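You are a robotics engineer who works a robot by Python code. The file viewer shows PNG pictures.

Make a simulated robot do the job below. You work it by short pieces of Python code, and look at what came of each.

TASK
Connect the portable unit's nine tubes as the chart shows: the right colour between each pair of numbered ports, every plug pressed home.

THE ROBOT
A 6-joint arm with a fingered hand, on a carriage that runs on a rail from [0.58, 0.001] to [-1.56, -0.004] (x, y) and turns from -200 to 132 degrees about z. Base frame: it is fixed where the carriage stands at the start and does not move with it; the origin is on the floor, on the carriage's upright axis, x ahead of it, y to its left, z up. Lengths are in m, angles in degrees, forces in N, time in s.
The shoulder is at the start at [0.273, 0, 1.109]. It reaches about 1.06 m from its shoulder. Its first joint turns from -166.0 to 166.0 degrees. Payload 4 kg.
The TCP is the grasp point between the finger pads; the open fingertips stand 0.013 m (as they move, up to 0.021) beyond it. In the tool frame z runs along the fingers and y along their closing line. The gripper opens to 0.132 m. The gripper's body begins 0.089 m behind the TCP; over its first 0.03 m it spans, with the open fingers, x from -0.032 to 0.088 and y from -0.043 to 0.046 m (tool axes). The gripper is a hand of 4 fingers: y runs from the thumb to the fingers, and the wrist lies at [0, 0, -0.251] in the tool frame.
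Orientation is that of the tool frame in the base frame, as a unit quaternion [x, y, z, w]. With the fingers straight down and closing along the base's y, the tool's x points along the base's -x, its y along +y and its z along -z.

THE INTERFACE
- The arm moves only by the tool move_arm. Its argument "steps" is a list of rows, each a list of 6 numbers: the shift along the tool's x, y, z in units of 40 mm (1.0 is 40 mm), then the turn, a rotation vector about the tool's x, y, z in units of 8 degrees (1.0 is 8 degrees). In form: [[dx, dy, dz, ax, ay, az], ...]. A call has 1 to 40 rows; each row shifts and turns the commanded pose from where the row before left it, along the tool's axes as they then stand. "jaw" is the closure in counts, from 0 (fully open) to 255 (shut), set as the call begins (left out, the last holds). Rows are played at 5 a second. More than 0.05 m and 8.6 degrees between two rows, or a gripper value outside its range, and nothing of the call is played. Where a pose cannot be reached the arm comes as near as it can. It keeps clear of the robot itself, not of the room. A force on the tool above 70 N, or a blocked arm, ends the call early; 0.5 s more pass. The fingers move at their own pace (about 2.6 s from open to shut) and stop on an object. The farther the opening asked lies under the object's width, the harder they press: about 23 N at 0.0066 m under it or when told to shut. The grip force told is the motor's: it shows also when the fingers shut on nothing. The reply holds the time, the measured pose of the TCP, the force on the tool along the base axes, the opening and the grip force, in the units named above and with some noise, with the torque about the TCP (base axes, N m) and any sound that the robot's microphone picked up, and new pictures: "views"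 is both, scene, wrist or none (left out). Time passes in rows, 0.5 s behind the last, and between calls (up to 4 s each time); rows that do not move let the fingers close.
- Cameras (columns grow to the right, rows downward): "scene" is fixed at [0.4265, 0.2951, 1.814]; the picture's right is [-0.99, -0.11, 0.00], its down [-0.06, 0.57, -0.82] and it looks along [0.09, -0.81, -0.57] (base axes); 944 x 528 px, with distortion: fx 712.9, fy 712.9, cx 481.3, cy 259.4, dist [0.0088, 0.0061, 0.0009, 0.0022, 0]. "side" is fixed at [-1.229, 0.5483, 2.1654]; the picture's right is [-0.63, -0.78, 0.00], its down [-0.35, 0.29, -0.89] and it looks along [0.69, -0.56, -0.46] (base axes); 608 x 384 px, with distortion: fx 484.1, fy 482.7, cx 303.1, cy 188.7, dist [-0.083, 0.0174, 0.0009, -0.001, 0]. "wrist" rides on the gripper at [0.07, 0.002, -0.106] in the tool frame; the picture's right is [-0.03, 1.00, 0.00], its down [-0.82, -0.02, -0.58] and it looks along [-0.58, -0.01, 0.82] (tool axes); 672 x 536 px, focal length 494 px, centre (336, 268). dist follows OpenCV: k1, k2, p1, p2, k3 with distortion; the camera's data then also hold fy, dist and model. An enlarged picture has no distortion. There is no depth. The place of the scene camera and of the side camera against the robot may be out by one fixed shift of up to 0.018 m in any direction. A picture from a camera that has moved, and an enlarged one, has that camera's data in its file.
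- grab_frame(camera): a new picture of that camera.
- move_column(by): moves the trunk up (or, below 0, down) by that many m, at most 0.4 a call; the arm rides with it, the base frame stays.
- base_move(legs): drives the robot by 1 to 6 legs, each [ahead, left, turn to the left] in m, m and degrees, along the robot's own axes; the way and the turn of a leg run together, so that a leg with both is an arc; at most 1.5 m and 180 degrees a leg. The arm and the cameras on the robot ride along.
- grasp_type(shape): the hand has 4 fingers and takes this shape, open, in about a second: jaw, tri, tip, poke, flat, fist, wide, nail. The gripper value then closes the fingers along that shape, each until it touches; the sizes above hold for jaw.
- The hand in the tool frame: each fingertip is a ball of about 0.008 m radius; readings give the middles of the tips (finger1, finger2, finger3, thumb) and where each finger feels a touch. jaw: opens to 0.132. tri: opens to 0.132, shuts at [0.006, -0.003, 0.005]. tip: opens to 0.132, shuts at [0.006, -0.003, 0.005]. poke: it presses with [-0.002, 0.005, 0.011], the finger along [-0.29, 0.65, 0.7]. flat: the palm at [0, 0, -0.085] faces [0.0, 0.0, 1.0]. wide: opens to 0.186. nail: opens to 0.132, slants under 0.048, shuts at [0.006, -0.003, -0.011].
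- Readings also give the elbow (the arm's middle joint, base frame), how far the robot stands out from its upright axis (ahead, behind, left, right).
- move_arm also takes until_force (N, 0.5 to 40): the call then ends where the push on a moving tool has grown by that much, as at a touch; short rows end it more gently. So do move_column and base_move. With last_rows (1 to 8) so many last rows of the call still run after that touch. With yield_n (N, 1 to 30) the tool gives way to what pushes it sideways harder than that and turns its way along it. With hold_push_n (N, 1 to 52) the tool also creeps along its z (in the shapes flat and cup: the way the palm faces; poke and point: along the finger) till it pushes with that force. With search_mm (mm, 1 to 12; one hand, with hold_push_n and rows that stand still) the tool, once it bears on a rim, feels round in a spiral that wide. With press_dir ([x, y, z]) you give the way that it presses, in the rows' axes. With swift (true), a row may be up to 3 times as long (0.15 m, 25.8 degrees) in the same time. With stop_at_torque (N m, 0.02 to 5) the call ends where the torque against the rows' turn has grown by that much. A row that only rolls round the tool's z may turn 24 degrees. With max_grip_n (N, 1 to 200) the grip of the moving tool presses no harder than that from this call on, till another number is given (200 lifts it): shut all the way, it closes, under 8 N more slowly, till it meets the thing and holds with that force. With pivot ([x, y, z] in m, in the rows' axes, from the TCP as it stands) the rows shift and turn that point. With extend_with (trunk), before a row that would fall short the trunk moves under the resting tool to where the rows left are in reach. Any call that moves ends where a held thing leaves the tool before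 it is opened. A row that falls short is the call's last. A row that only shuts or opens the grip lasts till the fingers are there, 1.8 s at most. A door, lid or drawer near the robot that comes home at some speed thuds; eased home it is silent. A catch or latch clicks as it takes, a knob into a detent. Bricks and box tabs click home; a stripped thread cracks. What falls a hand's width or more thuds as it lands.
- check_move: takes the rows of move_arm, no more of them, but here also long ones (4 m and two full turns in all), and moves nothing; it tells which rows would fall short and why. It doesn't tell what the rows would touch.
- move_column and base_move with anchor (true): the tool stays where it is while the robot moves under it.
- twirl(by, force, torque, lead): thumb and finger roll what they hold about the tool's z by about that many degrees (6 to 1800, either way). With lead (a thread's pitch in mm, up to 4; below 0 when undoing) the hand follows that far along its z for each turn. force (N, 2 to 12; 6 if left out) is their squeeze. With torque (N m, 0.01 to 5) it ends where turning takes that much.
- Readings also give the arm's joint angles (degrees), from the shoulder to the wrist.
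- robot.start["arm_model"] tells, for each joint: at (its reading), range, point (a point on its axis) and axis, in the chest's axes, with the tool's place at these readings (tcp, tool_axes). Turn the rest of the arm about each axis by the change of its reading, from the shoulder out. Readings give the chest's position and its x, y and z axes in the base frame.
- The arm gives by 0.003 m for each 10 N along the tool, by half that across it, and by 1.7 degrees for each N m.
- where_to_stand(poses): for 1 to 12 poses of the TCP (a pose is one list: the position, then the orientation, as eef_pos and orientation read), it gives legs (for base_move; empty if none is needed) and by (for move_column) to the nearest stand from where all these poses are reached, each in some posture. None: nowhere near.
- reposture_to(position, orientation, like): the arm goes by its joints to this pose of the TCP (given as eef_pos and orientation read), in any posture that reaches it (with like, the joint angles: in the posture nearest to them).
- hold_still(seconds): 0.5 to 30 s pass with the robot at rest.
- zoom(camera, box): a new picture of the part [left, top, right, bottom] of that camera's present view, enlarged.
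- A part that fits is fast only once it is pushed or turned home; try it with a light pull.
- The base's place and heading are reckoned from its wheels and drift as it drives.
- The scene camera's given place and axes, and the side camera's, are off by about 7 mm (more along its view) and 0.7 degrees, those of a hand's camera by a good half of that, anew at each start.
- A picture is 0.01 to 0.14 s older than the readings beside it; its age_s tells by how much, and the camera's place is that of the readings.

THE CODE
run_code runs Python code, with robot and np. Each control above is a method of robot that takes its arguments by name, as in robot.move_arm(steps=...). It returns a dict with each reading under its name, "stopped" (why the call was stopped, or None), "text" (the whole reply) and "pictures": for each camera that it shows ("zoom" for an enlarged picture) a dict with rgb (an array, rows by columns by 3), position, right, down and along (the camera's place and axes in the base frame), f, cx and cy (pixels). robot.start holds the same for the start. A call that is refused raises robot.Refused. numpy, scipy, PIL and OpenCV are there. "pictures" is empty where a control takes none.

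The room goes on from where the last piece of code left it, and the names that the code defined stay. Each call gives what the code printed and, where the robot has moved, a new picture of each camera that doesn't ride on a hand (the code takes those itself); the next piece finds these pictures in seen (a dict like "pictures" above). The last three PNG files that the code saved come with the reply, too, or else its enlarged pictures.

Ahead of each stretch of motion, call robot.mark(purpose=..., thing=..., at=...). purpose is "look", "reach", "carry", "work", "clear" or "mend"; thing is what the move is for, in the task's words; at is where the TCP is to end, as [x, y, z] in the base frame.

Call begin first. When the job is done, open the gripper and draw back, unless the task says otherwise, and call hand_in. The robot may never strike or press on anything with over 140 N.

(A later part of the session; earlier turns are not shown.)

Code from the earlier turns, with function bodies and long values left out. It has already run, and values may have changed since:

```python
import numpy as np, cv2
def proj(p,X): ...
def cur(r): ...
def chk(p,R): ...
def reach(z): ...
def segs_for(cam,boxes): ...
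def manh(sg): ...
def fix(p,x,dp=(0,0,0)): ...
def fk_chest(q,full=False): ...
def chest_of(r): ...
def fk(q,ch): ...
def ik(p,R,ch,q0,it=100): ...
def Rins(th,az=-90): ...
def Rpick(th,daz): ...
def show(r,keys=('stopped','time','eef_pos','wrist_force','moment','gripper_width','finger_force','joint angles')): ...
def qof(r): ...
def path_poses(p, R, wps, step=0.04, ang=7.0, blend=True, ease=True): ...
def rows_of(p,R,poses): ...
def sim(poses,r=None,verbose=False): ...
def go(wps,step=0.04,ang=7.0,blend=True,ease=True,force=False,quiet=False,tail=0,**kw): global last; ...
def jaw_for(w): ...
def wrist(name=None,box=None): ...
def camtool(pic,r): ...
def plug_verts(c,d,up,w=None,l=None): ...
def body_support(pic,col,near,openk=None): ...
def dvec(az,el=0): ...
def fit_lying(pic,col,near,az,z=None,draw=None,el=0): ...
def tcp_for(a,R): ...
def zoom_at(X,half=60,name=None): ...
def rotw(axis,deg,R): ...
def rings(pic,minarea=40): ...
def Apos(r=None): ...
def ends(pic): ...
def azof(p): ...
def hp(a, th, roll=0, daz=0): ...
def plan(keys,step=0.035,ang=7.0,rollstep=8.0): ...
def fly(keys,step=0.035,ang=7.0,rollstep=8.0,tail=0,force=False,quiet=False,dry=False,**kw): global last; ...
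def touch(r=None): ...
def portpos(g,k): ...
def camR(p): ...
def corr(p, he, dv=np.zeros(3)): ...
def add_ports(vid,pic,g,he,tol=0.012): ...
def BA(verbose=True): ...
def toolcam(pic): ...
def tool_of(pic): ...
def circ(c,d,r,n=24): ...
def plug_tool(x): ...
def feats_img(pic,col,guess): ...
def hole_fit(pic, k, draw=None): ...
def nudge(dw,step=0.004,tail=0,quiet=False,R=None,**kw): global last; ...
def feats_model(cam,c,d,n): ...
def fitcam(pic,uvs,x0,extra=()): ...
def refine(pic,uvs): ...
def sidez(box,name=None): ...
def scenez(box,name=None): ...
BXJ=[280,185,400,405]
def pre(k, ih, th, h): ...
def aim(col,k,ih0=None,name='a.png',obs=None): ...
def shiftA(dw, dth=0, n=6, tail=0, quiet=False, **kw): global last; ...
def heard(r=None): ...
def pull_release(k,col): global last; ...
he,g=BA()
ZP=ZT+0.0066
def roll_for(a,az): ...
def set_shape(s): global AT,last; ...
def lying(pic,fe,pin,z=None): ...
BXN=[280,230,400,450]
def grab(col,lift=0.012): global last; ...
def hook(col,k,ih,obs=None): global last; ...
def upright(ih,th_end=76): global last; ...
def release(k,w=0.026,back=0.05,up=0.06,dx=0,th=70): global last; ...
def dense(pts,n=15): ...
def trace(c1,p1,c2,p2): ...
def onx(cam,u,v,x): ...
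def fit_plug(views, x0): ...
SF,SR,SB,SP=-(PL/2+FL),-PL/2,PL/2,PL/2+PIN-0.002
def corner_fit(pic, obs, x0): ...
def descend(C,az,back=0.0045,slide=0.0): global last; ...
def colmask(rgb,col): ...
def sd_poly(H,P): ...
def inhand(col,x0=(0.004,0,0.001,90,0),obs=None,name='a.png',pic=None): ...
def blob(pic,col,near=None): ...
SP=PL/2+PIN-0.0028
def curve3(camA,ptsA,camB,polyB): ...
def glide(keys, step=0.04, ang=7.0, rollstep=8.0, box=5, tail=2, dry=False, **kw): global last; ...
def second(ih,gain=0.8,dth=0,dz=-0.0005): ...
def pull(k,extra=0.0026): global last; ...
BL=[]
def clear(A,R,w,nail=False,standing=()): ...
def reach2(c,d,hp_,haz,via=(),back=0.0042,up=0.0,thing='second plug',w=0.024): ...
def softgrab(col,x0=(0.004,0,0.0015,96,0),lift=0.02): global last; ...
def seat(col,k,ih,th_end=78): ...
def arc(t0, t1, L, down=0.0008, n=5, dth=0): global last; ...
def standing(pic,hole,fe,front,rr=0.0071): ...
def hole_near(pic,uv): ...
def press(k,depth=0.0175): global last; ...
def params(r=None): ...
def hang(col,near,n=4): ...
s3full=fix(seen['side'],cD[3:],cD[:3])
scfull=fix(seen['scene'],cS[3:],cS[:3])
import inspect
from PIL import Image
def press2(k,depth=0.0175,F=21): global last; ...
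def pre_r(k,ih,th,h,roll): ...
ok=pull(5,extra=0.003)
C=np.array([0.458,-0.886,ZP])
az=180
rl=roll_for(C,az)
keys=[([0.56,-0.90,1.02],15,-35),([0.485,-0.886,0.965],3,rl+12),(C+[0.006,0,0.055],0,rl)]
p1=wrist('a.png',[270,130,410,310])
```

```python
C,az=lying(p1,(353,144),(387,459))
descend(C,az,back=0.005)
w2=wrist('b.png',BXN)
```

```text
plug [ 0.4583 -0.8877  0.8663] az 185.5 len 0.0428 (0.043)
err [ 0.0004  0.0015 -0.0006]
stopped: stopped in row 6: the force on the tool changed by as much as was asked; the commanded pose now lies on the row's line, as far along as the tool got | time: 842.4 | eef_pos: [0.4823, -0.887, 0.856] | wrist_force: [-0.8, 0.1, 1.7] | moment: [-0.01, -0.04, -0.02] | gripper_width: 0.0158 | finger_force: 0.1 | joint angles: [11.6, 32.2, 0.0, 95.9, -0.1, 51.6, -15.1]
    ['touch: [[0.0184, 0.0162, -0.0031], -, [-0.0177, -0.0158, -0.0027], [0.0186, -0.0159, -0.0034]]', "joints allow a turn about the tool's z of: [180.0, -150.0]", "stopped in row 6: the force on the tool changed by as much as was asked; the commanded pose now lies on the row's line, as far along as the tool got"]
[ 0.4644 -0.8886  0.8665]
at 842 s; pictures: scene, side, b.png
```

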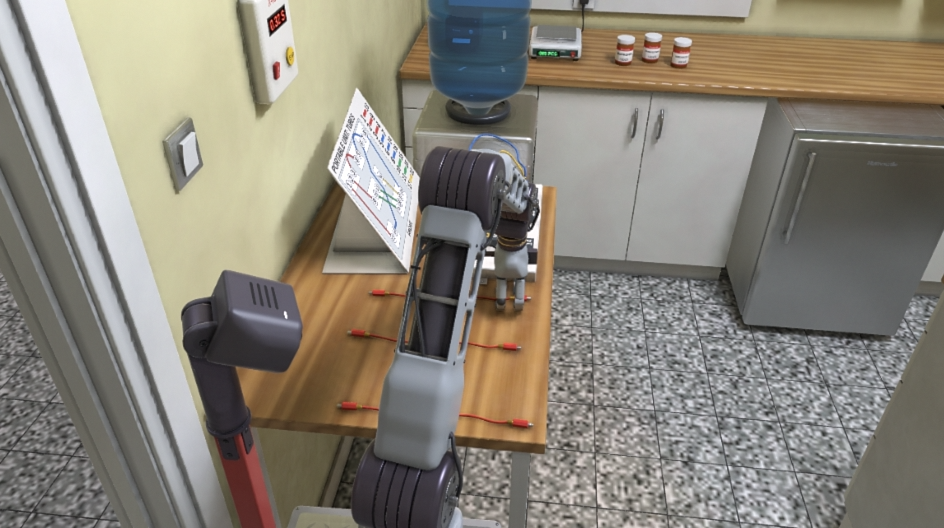

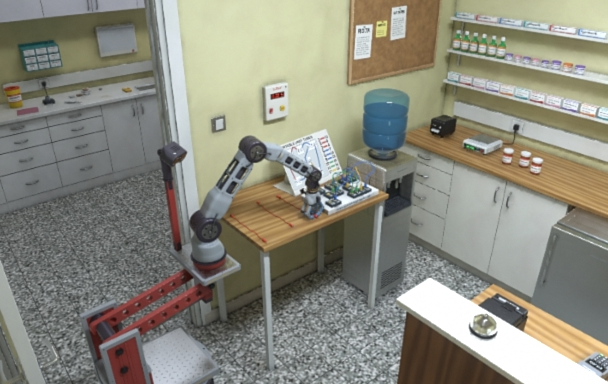

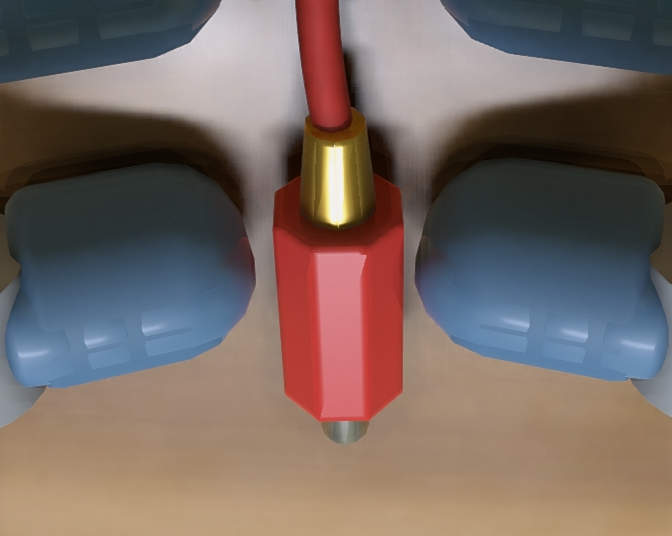

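```python
robot.mark(purpose='carry',thing='red tube, first plug to port 4',at=hp([0.6256,-1.13,0.95],80)[0].tolist())
grab('r')
ih=inhand('r',x0=(0.005,0,0.0014,92,0),name='a.png')
Image.fromarray((colmask(ih['pic']['rgb'],'r')*255).astype(np.uint8)).save('b.png');wrist('c.png')
```

```text
stopped: None | time: 844.1 | eef_pos: [0.4823, -0.8872, 0.8561] | wrist_force: [-0.5, 0.1, 0.6] | moment: [0.02, -0.02, 0.02] | gripper_width: 0.0022 | finger_force: 23.1 | joint angles: [11.6, 32.2, 0.0, 95.9, 0.0, 51.6, -15.1]
    ['mean force: [-0.08, -0.37, 2.93]', 'touch: [[0.0184, 0.0062, -0.0033], [-0.0184, 0.0067, -0.0119], [-0.0176, -0.0061, -0.0118], [0.0173, -0.0069, -0.0032]]', "joints allow a turn about the tool's z of: [180.0, -150.0]"]
stopped: None | time: 845.2 | eef_pos: [0.4818, -0.886, 0.8689] | wrist_force: [0.8, -0.1, 0.7] | moment: [-0.01, 0.0, 0.01] | gripper_width: 0.0018 | finger_force: 23.1 | joint angles: [11.6, 31.4, 0.0, 95.4, -0.1, 53.0, -15.1]
    ['mean force: [-0.14, 0.13, -0.29]', 'touch: [-, [-0.018, 0.0071, -0.0121], [-0.0177, -0.0065, -0.0113], -]', "joints allow a turn about the tool's z of: [180.0, -150.0]"]
[[0.0183, 0.0057, -0.0114], [-0.0178, 0.0115, -0.0122], [-0.0177, -0.0105, -0.0117], [0.0192, -0.0069, -0.0106]] [ 0.4639 -0.8876  0.8794]
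in hand [ 0.0053 -0.0008 -0.0015 86.3992 -0.6931 -1.172 ] inliers 0.76
at 849 s; pictures: scene, side, a.png, b.png, c.png
```

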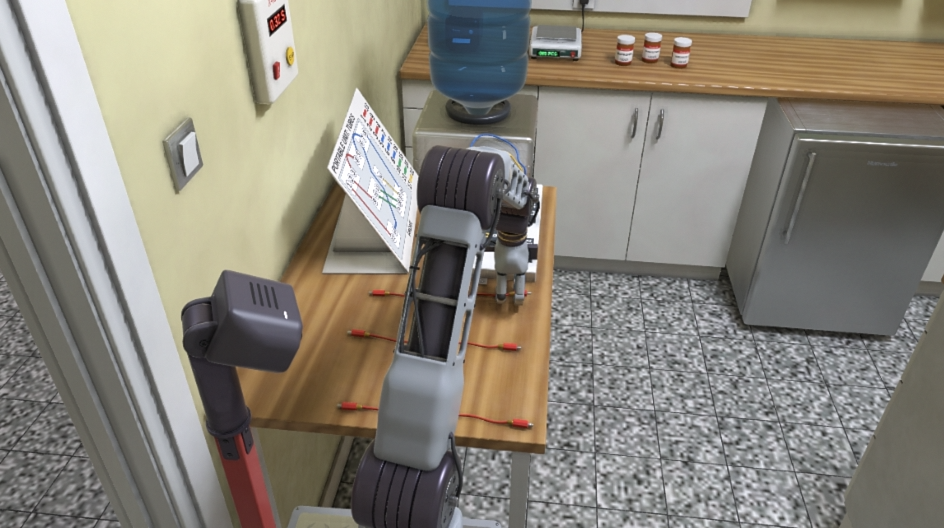

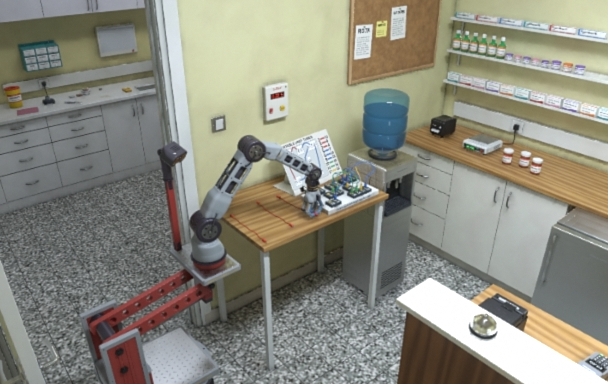

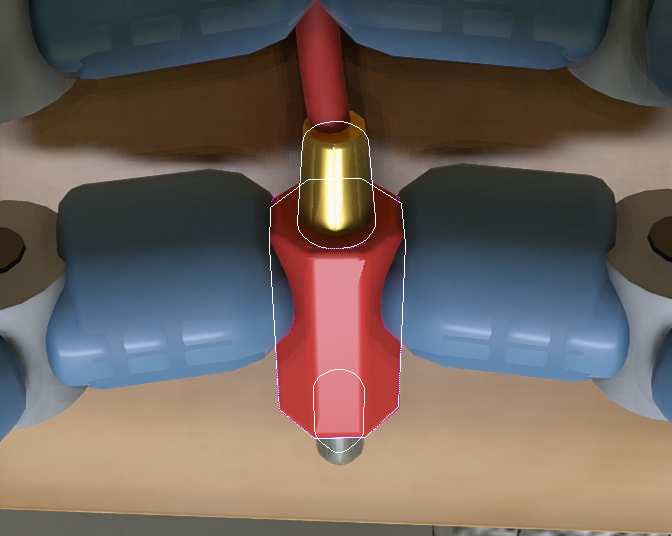

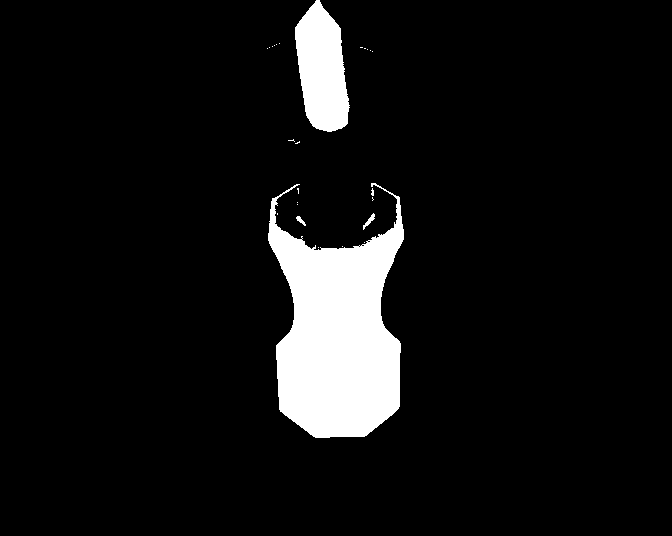

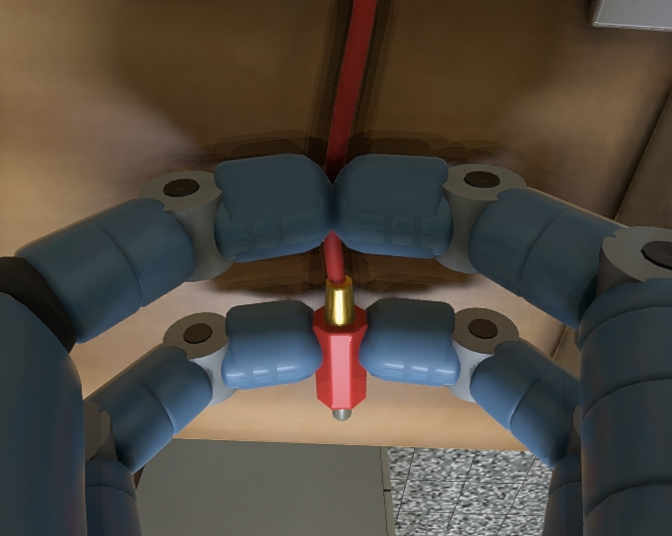

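```python
im=ih['pic']['rgb'];f=cv2.GaussianBlur(im,(0,0),0.9)
for uv in [(287,215),(388,210),(335,241),(310,235),(335,200),(303,200),(372,200),(335,228),(290,140),(280,170),(390,150),(250,100),(340,300),(295,370),(320,60),(360,118),(200,480)]:
    v=f[uv[1],uv[0]].astype(int);print(uv,v,round(v[1]/max(v[0],1),2),round(v[2]/max(v[0],1),2))
def colmask(rgb,col):
    f=cv2.GaussianBlur(rgb,(0,0),0.9).astype(float)+2;r,g_,b=f[...,0],f[...,1],f[...,2]
    if col=='g': return (g_>1.2*r)&(g_>1.06*b)
    if col=='r': return (((r>1.55*g_)&(r>1.45*b)&(g_<1.32*b+6))|((g_<0.42*r)&(b<0.5*r)))&(r>30)
    if col=='b': return (b>1.42*g_)&(b>1.9*r)&(b>35)
    return (g_>0.66*r)&(b<0.42*g_)&(r>60)
ih=inhand('r',x0=(0.005,0,0.0014,92,0),pic=ih['pic'],name='a.png')
Image.fromarray((colmask(im,'r')*255).astype(np.uint8)).save('b.png')
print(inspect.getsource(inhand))
```

```text
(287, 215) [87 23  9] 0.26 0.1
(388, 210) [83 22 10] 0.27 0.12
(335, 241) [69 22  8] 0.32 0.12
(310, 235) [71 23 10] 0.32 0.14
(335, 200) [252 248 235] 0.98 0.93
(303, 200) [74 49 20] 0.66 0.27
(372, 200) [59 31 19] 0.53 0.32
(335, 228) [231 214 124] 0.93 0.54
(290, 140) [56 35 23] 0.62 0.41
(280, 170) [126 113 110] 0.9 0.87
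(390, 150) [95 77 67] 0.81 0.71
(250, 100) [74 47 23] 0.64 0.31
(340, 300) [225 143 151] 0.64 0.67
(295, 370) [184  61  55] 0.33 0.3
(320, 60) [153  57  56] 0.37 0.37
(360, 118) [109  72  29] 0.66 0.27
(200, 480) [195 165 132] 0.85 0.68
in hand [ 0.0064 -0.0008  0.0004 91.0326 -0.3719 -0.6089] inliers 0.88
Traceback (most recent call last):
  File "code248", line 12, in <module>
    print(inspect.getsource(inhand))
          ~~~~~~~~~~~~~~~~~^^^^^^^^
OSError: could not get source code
at 849 s; pictures: a.png, b.png
```

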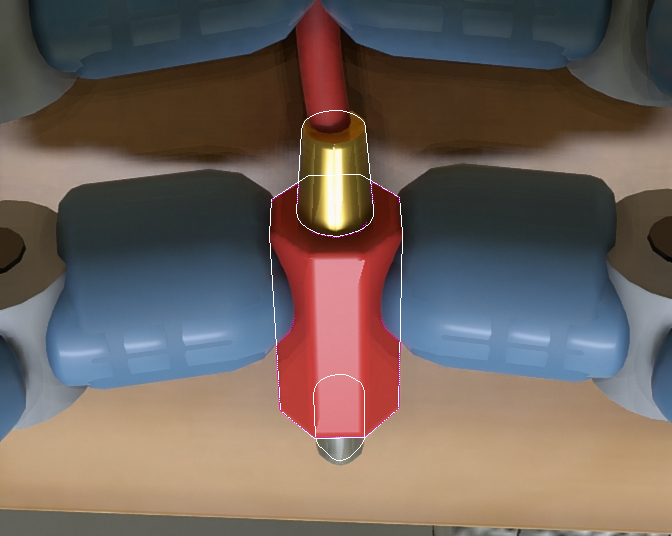

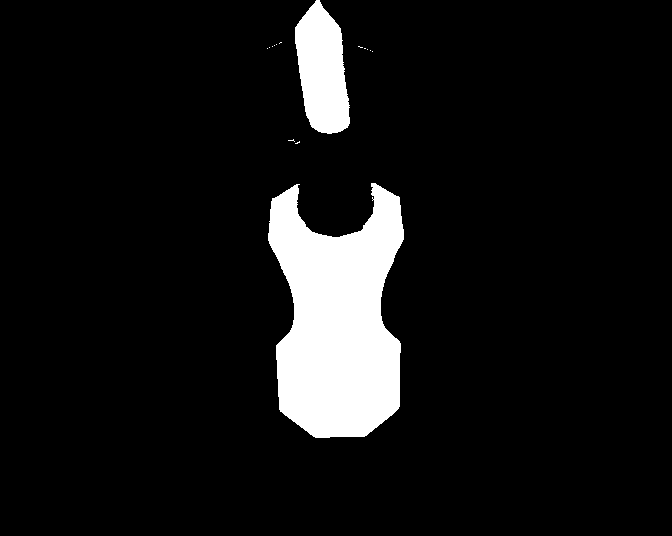

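```python
keys=[([0.49,-0.88,0.97],0,-100),([0.525,-0.86,1.06],3,-70),([0.56,-0.84,1.11],6,-25),([0.578,-0.838,1.135],9,15),([0.58,-0.86,1.172],11,27),([0.58,-0.918,1.185],12,30)]
glide(keys,step=0.016,rollstep=7,dry=True)
glide(keys,step=0.016,rollstep=7,tail=2)
last=robot.hold_still(seconds=6)
X=hang('r',np.array([0.547,-0.976,0.94]));sidez([285,125,380,215],'b.png');print(touch())
```

```text
35 []
[[   0.465   -0.887    0.883    0.33  -105.152   11.641   30.966   95.483   -0.034   53.221  -15.12 ]
 [   0.469   -0.887    0.898    0.216 -104.709   11.269   29.826   94.809   -0.011   55.149  -14.699]
 [   0.476   -0.885    0.925    0.075 -103.432   10.553   27.847   93.531    0.      58.548  -13.433]
 [   0.485   -0.882    0.955    0.042 -101.044    9.684   25.735   92.037    0.      62.186  -11.044]
 [   0.496   -0.877    0.986    0.353  -96.284    8.716   23.565   90.587    0.      65.496   -6.285]
 [   0.507   -0.871    1.017    1.16   -88.064    7.664   21.293   89.289    0.      68.257    1.936]
 [   0.518   -0.864    1.044    2.277  -77.099    6.606   19.156   88.191    0.      70.377   12.901]
 [   0.53    -0.857    1.067    3.34   -64.853    5.598   17.366   87.339    0.      71.955   25.147]
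 [   0.541   -0.85     1.084    4.276  -51.582    4.672   15.874   86.745    0.      73.105   38.418]
 [   0.552   -0.844    1.099    5.194  -37.397    3.898   14.639   86.233    0.      73.934   52.603]
 [   0.561   -0.84     1.11     6.136  -22.943    3.339   13.741   85.713    0.      74.41    67.057]
 [   0.568   -0.839    1.119    7.112   -8.492    2.981   13.044   85.339    0.      74.505   81.508]
 [   0.574   -0.838    1.128    8.167    5.235    2.803   12.327   85.       0.001   74.505   95.234]
 [   0.578   -0.844    1.145    9.441   17.01     2.788   12.218   82.683    0.001   75.659  107.008]
 [   0.58    -0.859    1.165   10.67    24.816    2.84    13.655   77.85     0.001   77.825  114.814]
 [   0.58    -0.885    1.179   11.548   28.669    2.855   17.213   70.722    0.001   80.517  118.668]
 [   0.58    -0.907    1.184   11.911   29.761    2.84    20.564   65.108    0.001   82.417  119.759]
 [   0.58    -0.918    1.185   12.      30.       2.826   22.332   62.265    0.001   83.403  119.999]]
stopped: None | time: 860.6 | eef_pos: [0.5693, -0.9365, 1.1783] | wrist_force: [-0.2, 0.1, -0.9] | moment: [-0.04, -0.04, -0.03] | gripper_width: 0.0017 | finger_force: 21.9 | joint angles: [2.8, 22.9, 0.0, 61.4, -0.1, 84.0, 119.8]
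    ['mean force: [-0.54, -0.25, -0.12]', 'touch: [-, [-0.0184, 0.0074, -0.0116], [-0.0178, -0.0057, -0.0116], -]', "joints allow a turn about the tool's z of: [50.0, -290.0]"]
[[316.0, 202.0], [321.0, 201.0], [318.0, 202.0], [320.0, 201.0]] [[496.0, 269.0], [492.0, 275.0], [495.0, 271.0], [494.0, 272.0]]
(array([ 0.5401, -0.9809,  0.934 ]), [0.0001, 0.0001]) [-0.0384 -0.0618 -0.2516]
['touch: [-, [-0.0182, 0.0068, -0.0123], [-0.0183, -0.0063, -0.0124], -]']
at 873 s; pictures: scene, side, c.png, a.png, b.png
```

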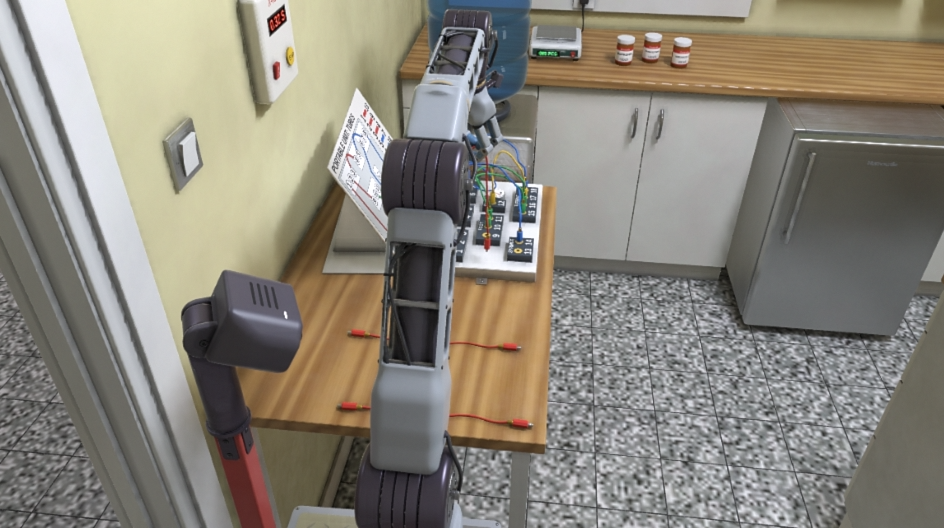

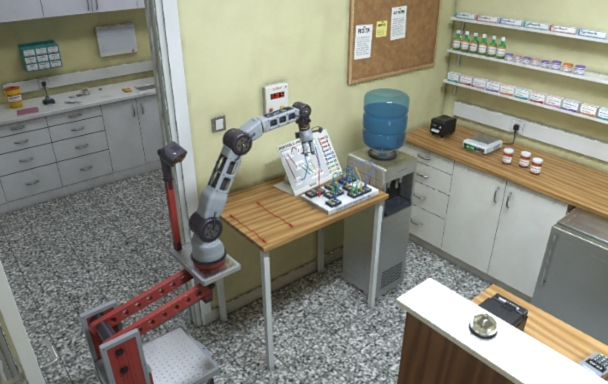

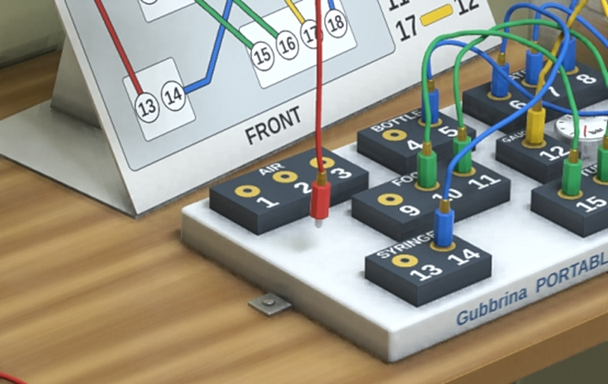

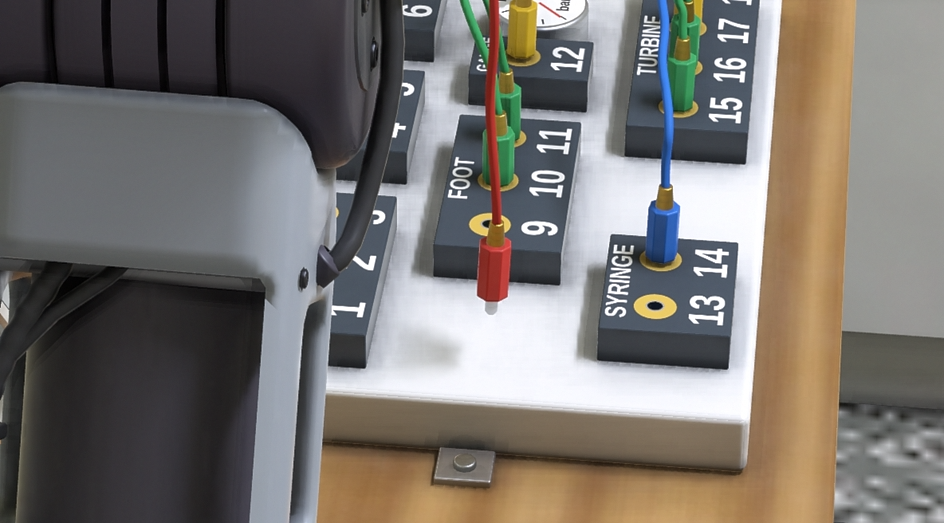

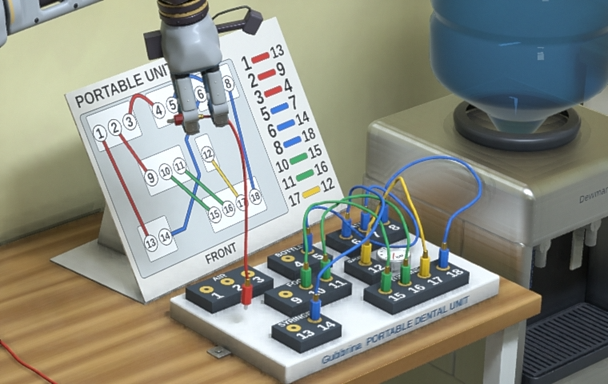

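```python
k=4;apre=pre(4,ih,81,0.012);print(apre)
keys=[([0.595,-0.94,1.12],24,32),([0.615,-0.99,1.075],42,32),([0.63,-1.05,1.025],62,22),([0.628,-1.105,0.98],76,7),(apre,81,0)]
fly([([0.584,-0.906,1.159],12,30)]+keys,step=0.018,dry=True)
robot.mark(purpose='carry',thing='red tube, first plug to port 4',at=hp(apre,81)[0].tolist())
fly([([0.584,-0.906,1.159],12,30)],step=0.005,quiet=True)
fly(keys,step=0.018,ang=5,tail=2)
ih=aim('r',4,ih);sidez([300,160,370,215],'b.png');scenez([440,190,560,300],'c.png')
```

```text
[ 0.6251 -1.1345  0.9472]
21 []
[[  3.  21.  65.  -0.  82. 120.]
 [  2.  19.  73.  -0.  74. 121.]
 [  2.  17.  81.   0.  58. 122.]
 [  1.  17.  88.   0.  43. 122.]
 [ -0.  17.  94.   0.  27. 122.]
 [ -1.  19.  99.   0.  11. 119.]
 [ -1.  22. 102.  -0.  -4. 114.]
 [ -1.  27. 103.  -0. -18. 107.]
 [ -1.  33. 102.  -0. -29.  99.]
 [ -1.  38. 100.  -0. -37.  93.]
 [ -1.  42.  98.  -0. -40.  90.]] [ -1.  42.  98.  -0. -40.  90.]
stopped: None | time: 879.9 | eef_pos: [0.6259, -1.148, 0.9623] | wrist_force: [-0.5, 0.7, 1.0] | moment: [-0.02, -0.02, -0.03] | gripper_width: 0.0017 | finger_force: 23.1 | joint angles: [-1.4, 41.8, 0.0, 97.7, 0.2, -40.6, 89.9]
    ['mean force: [-0.12, -0.6, 0.23]', 'touch: [-, [-0.0181, 0.0073, -0.0121], [-0.018, -0.006, -0.0119], -]', "joints allow a turn about the tool's z of: [80.0, -260.0]"]
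in hand [ 0.0068 -0.0009  0.0018 94.1311  0.0034 -0.79  ] inliers 0.89
hole [ 0.6256 -1.1314  0.9068] r 0.0092 59 grid [ 0.6259 -1.1298  0.9068] | tip [ 0.6252 -1.1297  0.9184] dir [-0.0106  0.2248 -0.9744] | hole-tip [ 0.0004 -0.0017 -0.0116] | pose [ 0.6252 -1.1476  0.9635]
at 885 s; pictures: scene, side, a.png, b.png, c.png
```

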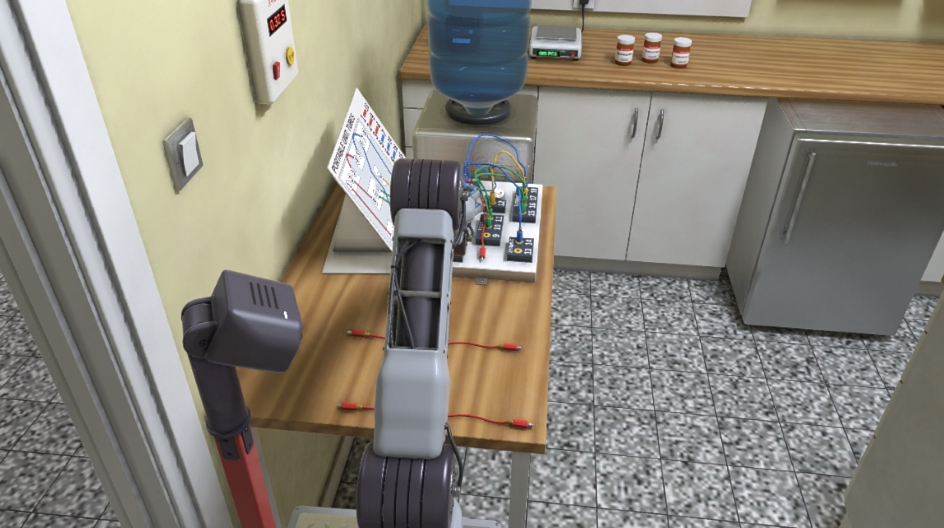

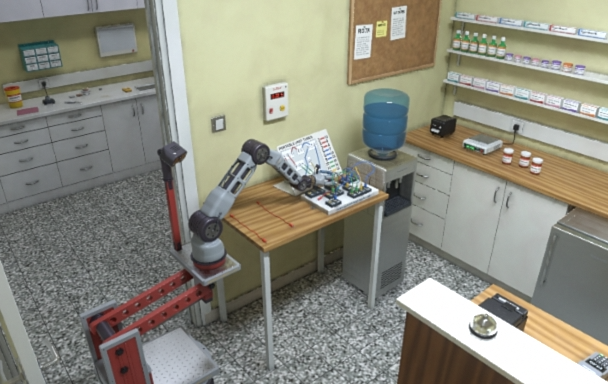

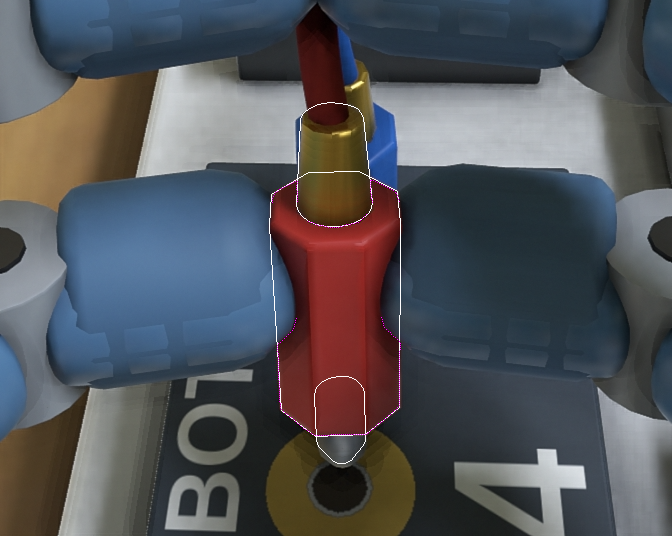

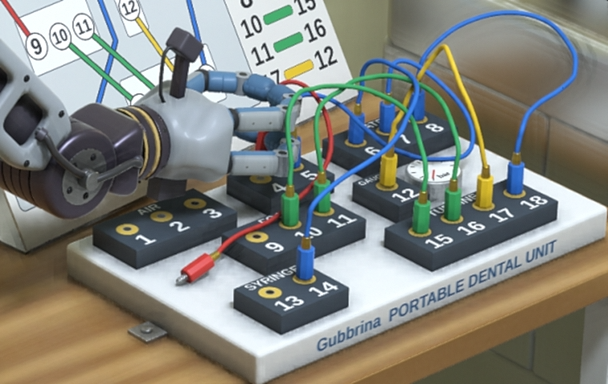

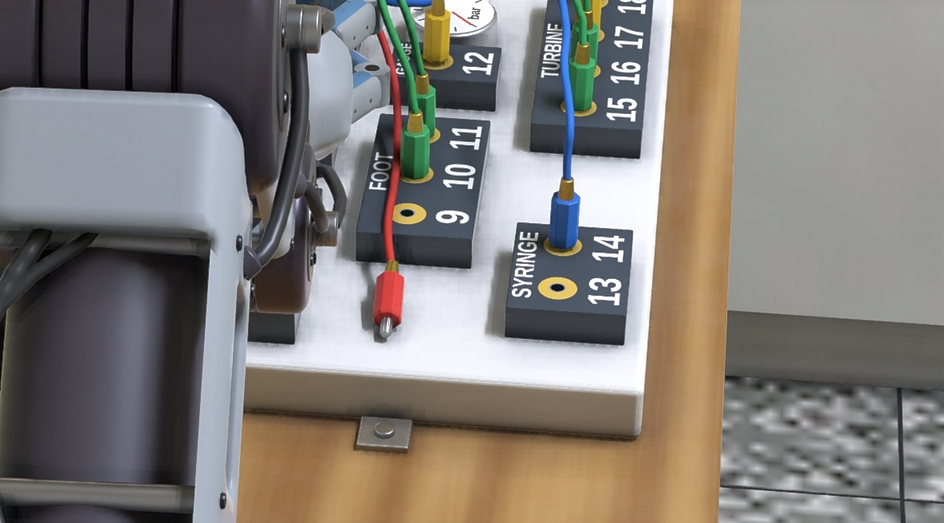

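```python
ih=hook('r',4,ih);dp=ih['hole'][2]-ih['tipw'][2];print('depth',dp);Image.open('a.png').save('b.png')
if 0.0005<dp<0.005 and np.hypot(*ih['delta'][:2])<0.003:
    upright(ih,th_end=78)
    ih=aim('r',4,dict(x=np.r_[ih['x'][:3],82,0]))
```

```text
in hand [ 0.0066 -0.0009  0.0015 93.9696  0.3311 -0.2293] inliers 0.79
hole [ 0.6257 -1.1305  0.9068] r 0.00914 56 grid [ 0.6259 -1.1298  0.9068] | tip [ 0.6254 -1.1317  0.9102] dir [-0.0142  0.2218 -0.9751] | hole-tip [ 0.0004  0.0012 -0.0035] | pose [ 0.6255 -1.1498  0.955 ]
stopped: stopped in row 8: the force on the tool changed by as much as was asked; the commanded pose now lies on the row's line, as far along as the tool got | time: 892.6 | eef_pos: [0.6265, -1.1504, 0.949] | wrist_force: [0.3, 0.0, 0.8] | moment: [0.02, 0.0, 0.0] | gripper_width: 0.0017 | finger_force: 23.0 | joint angles: [-1.4, 43.3, 0.0, 97.2, 0.3, -41.6, 90.0]
    ['touch: [-, [-0.0178, 0.0064, -0.0123], [-0.0178, -0.006, -0.0125], -]', "joints allow a turn about the tool's z of: [80.0, -260.0]", "stopped in row 8: the force on the tool changed by as much as was asked; the commanded pose now lies on the row's line, as far along as the tool got"]
in hand [ 0.0064 -0.0008  0.0014 94.1076  0.2573  0.0232] inliers 0.7
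hole [ 0.6254 -1.1313  0.9068] r 0.00915 55 grid [ 0.6259 -1.1298  0.9068] | tip [ 0.6254 -1.1325  0.9044] dir [-0.0128  0.2255 -0.9742] | hole-tip [0.0001 0.0012 0.0024] | pose [ 0.6255 -1.1508  0.9489]
depth 0.0024102424606817774
stopped: None | time: 896.0 | eef_pos: [0.6258, -1.145, 0.9466] | wrist_force: [1.2, 0.4, -0.1] | moment: [0.0, -0.02, -0.04] | gripper_width: 0.007 | finger_force: 0.0 | joint angles: [-1.4, 41.8, 0.0, 97.8, 0.3, -37.3, 89.7]
    ['mean force: [0.1, -0.67, 0.76]', 'touch: [-, [-0.019, 0.0069, -0.0102], [-0.0196, -0.0055, -0.0111], -]', "joints allow a turn about the tool's z of: [80.0, -260.0]"]
[[0.0183, 0.0114, -0.011], [-0.018, 0.0106, -0.0105], [-0.0177, -0.0112, -0.0107], [0.019, -0.012, -0.0112]]
in hand [ 0.0051 -0.0002  0.0024 80.5045 -2.1973  1.3514] inliers 0.78
hole [ 0.6256 -1.1303  0.9068] r 0.00919 52 grid [ 0.6259 -1.1298  0.9068] | tip [ 0.6256 -1.1308  0.9042] dir [ 0.0344  0.0516 -0.9981] | hole-tip [0.     0.0006 0.0026] | pose [ 0.625  -1.144   0.9471]
at 896 s; pictures: scene, side, b.png, a.png
```

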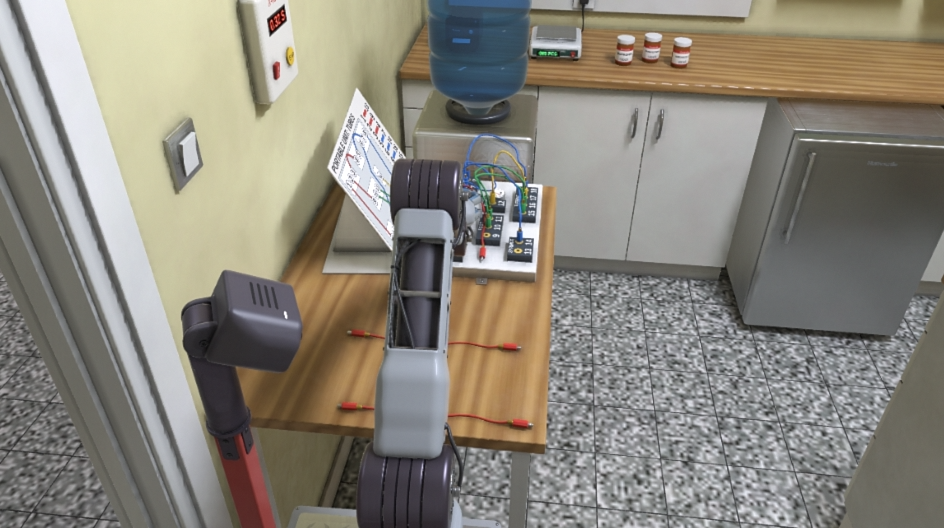

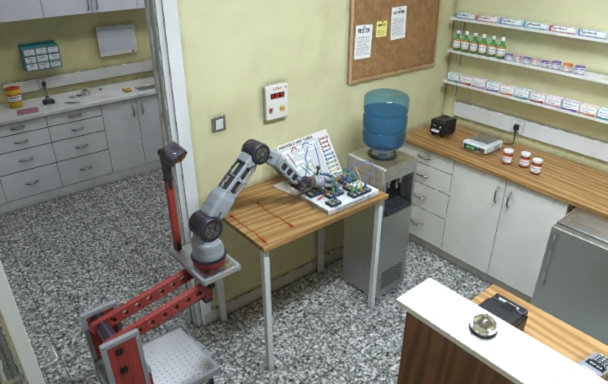

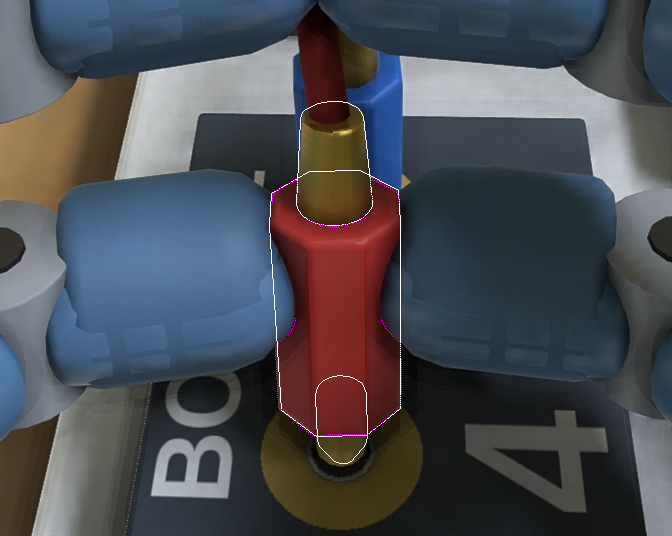

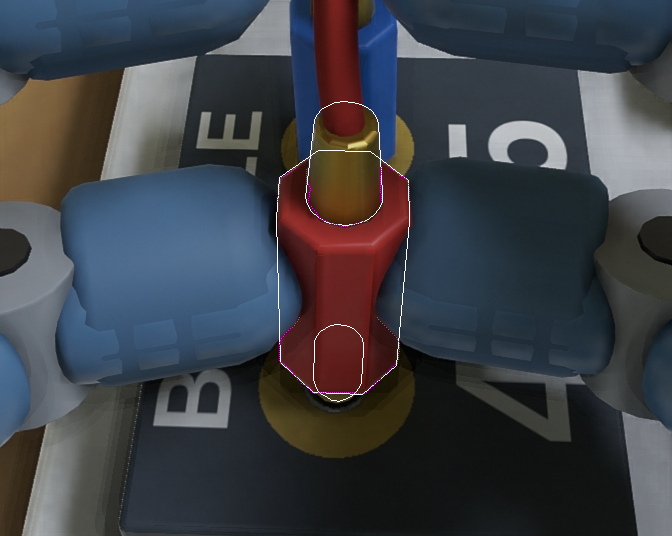

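```python
second(ih,gain=0.75)
sn=press(4)
```

```text
stopped: None | time: 897.1 | eef_pos: [0.6267, -1.1434, 0.9483] | wrist_force: [-0.9, -0.2, 0.8] | moment: [0.0, 0.01, -0.01] | gripper_width: 0.0066 | finger_force: 0.1 | joint angles: [-1.5, 41.7, 0.0, 98.0, 0.5, -37.5, 89.5]
    ['mean force: [-0.37, -0.89, 0.72]', 'touch: [-, [-0.0202, 0.0073, -0.0088], [-0.0194, -0.0051, -0.0109], -]', "joints allow a turn about the tool's z of: [80.0, -260.0]"]
['touch: [-, [-0.0207, 0.007, -0.0084], [-0.0197, -0.0052, -0.0118], -]'] 5.8
['touch: [-, [-0.0198, 0.0072, -0.008], [-0.0199, -0.0056, -0.0081], -]'] 23.1
stopped: None | time: 901.8 | eef_pos: [0.6269, -1.1445, 0.9393] | wrist_force: [1.8, -1.2, 18.7] | moment: [0.19, -0.01, -0.03] | gripper_width: 0.0 | finger_force: 23.1 | joint angles: [-1.4, 42.9, 0.0, 97.7, 0.4, -38.9, 89.6]
    ['mean force: [1.49, -1.08, 17.85]', 'touch: [-, [-0.0208, 0.0072, -0.0084], [-0.0203, -0.0052, -0.0096], -]', "joints allow a turn about the tool's z of: [80.0, -260.0]", 'heard: snap']
went 0.0078 snap True
at 902 s; pictures: scene, side, a.png
```

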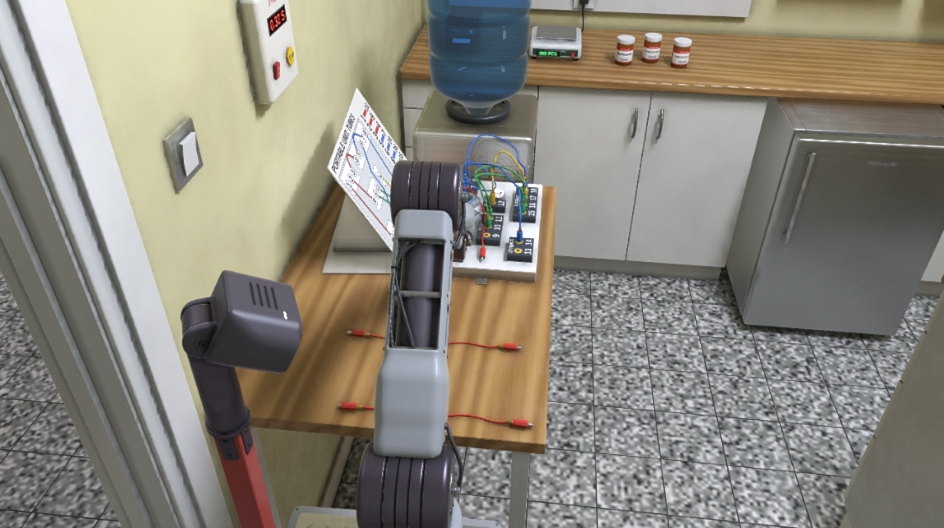

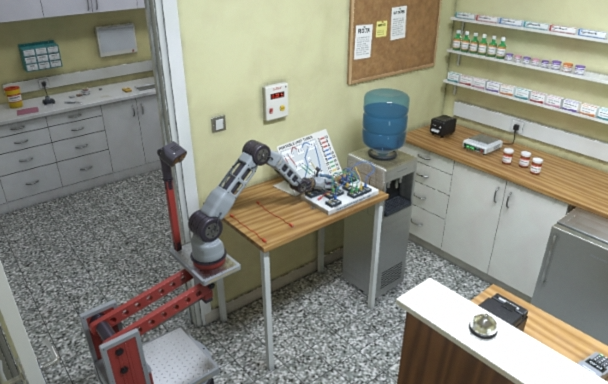

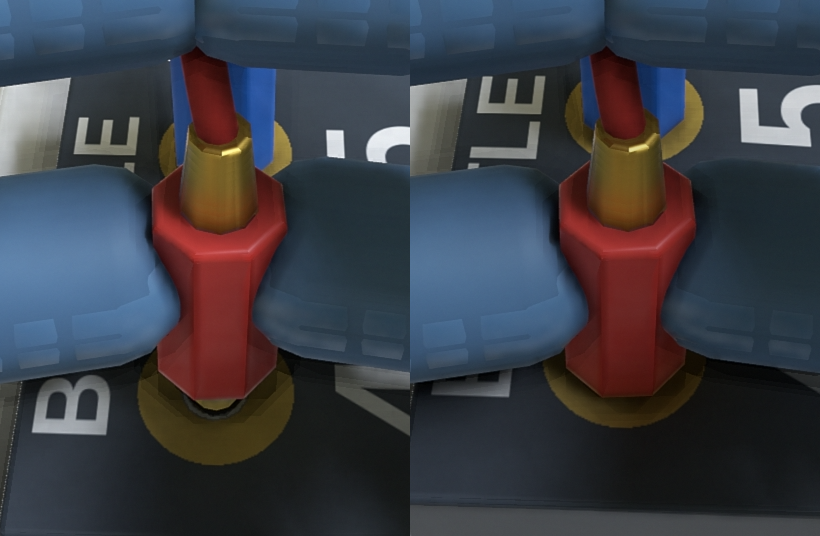

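```python
ok=pull(4,extra=0.0008);wrist('a.png',BXN)
if not heard():
    f=dvec(azof(portpos(g,4)));a=Apos()
    robot.mark(purpose='clear',thing='red plug in port 4',at=hp([0.575,-0.985,1.0],38)[0].tolist())
    nudge([0,0,-0.002],jaw=jaw_for(0.026),tail=2,quiet=True);a=Apos()
    fly([(a-f*0.028+[0.001,0,0.008],78,0),(a-f*0.07+[0.002,0,0.035],70,0),([0.60,-1.01,0.995],52,0),([0.565,-0.985,1.0],36,0)],step=0.024,tail=1)
    wrist('c.png');sidez([300,160,370,215],'b.png')
```

```text
pull -0.09 rose 0.0012 [] None
stopped: None | time: 908.6 | eef_pos: [0.563, -1.0038, 1.0025] | wrist_force: [0.5, 0.4, -0.1] | moment: [-0.01, 0.02, -0.02] | gripper_width: 0.027 | finger_force: 0.0 | joint angles: [3.4, 21.7, 0.0, 97.2, 0.6, 24.8, 89.1]
    ["joints allow a turn about the tool's z of: [80.0, -260.0]"]
at 909 s; pictures: scene, side, a.png, c.png, b.png
```

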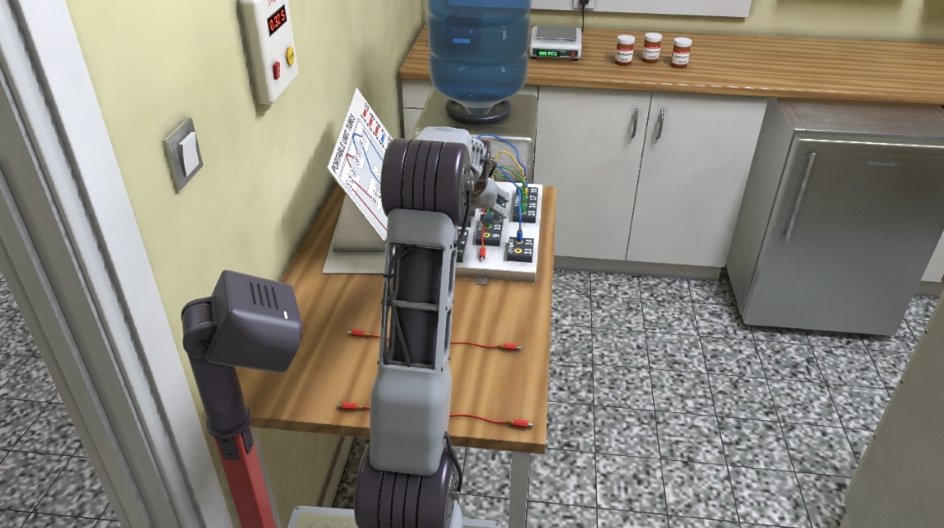

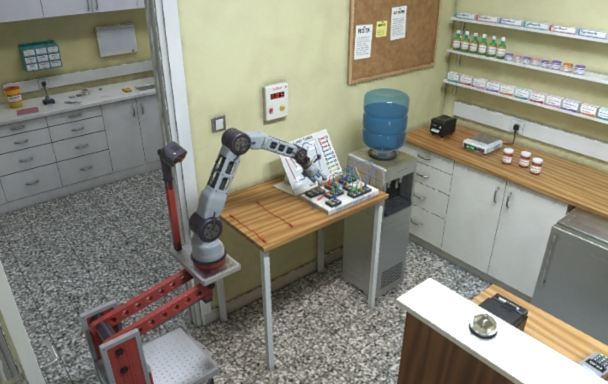

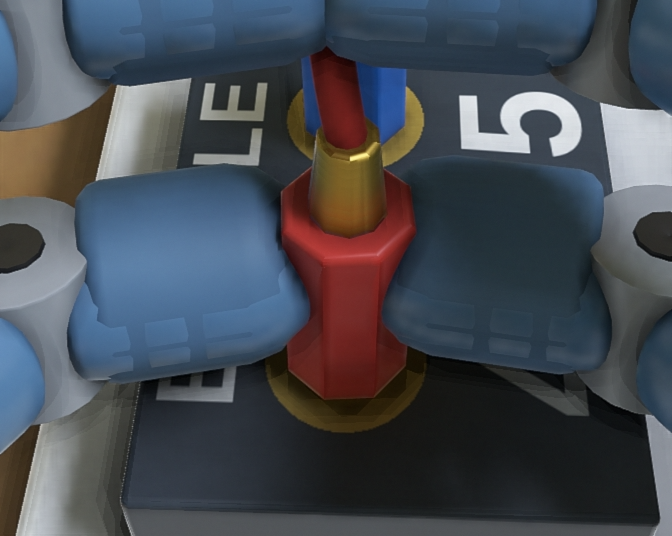

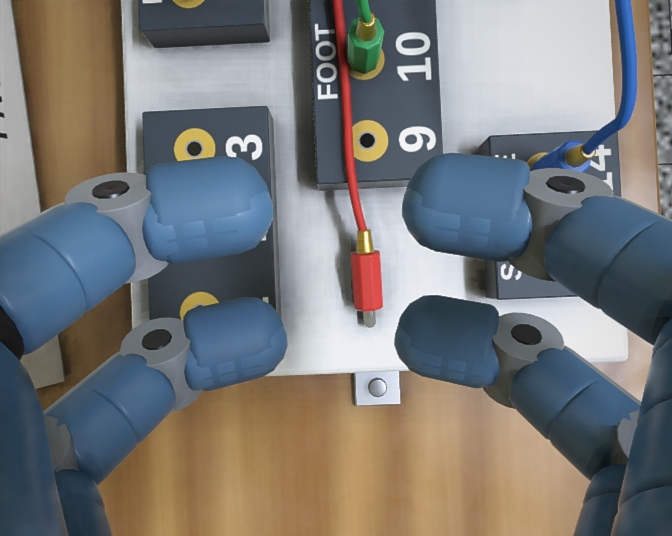

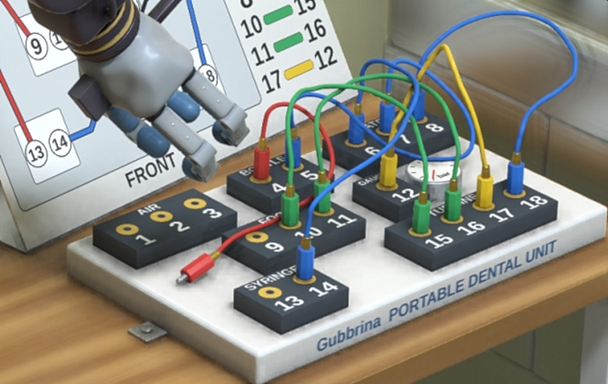

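```python
c0=np.array([0.552,-0.997,0.897])
pz=zoom_at(c0,70,'a.png')
u,v=proj(s3full,c0)[0];bs=[int(u-9),int(v-7),int(u+9),int(v+5)];sd=sidez(bs,'b.png')
u,v=proj(scfull,c0)[0];sc=scenez([int(u-22),int(v-16),int(u+22),int(v+12)],'c.png');print(BL)
```

```text
[(array([ 0.5936, -1.0777,  0.88  ]), array([ 0.6456, -0.9657,  0.9068])), (array([ 0.5939, -1.1858,  0.88  ]), array([ 0.6459, -1.1098,  0.9068])), (array([ 0.5941, -1.3298,  0.88  ]), array([ 0.6461, -1.2178,  0.9068])), (array([ 0.5178, -1.1499,  0.88  ]), array([ 0.5698, -1.0379,  0.9068])), (array([ 0.5181, -1.2219,  0.88  ]), array([ 0.5701, -1.1819,  0.9068])), (array([ 0.4417, -1.06  ,  0.88  ]), array([ 0.4937, -0.984 ,  0.9068])), (array([ 0.442 , -1.2941,  0.88  ]), array([ 0.494 , -1.1461,  0.9068])), (array([ 0.433, -1.34 ,  0.85 ]), array([ 0.67 , -0.954,  0.887])), (array([ 0.39, -1.39,  0.8 ]), array([ 1.    , -0.515 ,  0.8597]))]
at 909 s; pictures: a.png, b.png, c.png
```

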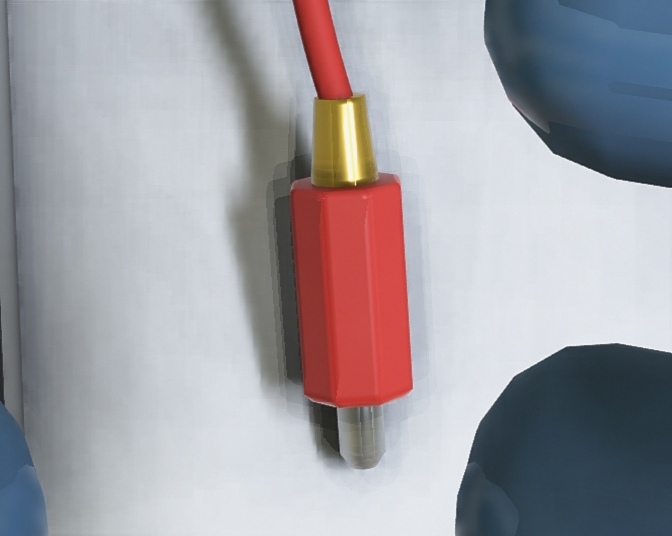

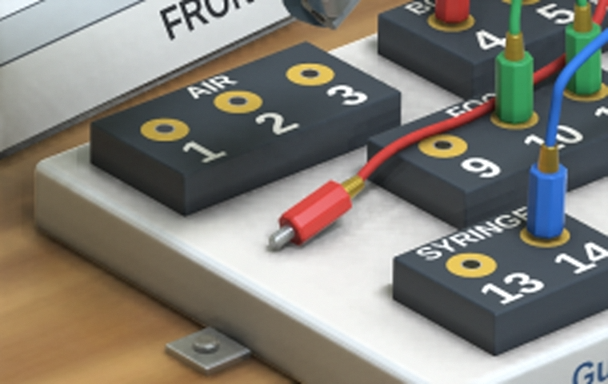

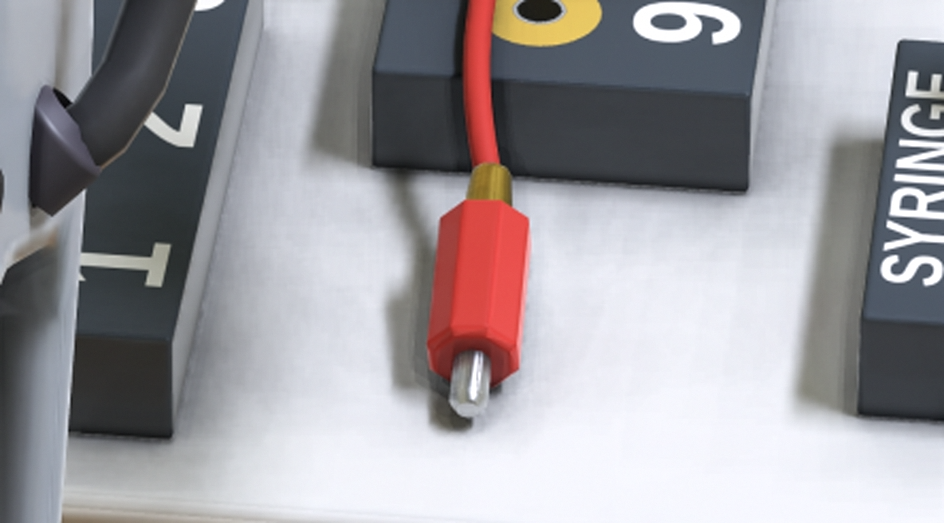

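```python
cz=corr(pz,he)
c,d=fit_plug([(cz,{SF:(340,97),SR:(346,183),SB:(358,395),SP:(362,446)},3),(sd,{SF:(359,181),SB:(290,232),SP:(276,242)},4),(sc,{SF:(491,172),SB:(473,358),SP:(468,398)},5)],[0.552,-0.997,0.897,90,10])
az=np.degrees(np.arctan2(d[1],d[0]))
for nail in (True,False):
  for pt in (0,4,8,12):
    R=Rpick(90+pt,az);print(nail,pt,clear(c-d*0.0045-R[:,2]*0.0012,R,0.017 if nail else 0.02,nail=nail))
```

```text
centre [ 0.5517 -0.9961  0.8983] az,pitch [91.8 14.2] res [ 0.1  0.1 -0.1  0.   0.3 -0.3 -0.   0.  -0.  -0.3 -0.3 -0.5  0.  -0.7  0.   0.1 -0.2  0.8  0.  -0.2]
True 0 (np.float64(-0.0076), 3, array([ 0.018,  0.034, -0.015]))
True 4 (np.float64(-0.0071), 3, array([ 0.018,  0.029, -0.014]))
True 8 (np.float64(-0.0066), 3, array([ 0.018,  0.016, -0.01 ]))
True 12 (np.float64(-0.0057), 3, array([ 0.018,  0.016, -0.01 ]))
False 0 (np.float64(-0.0088), 3, array([ 0.018,  0.024, -0.001]))
False 4 (np.float64(-0.0085), 3, array([0.018, 0.018, 0.006]))
False 8 (np.float64(-0.0082), 3, array([0.018, 0.018, 0.006]))
False 12 (np.float64(-0.0074), 3, array([0.018, 0.018, 0.006]))
at 909 s; pictures: none, as the robot has not moved
```

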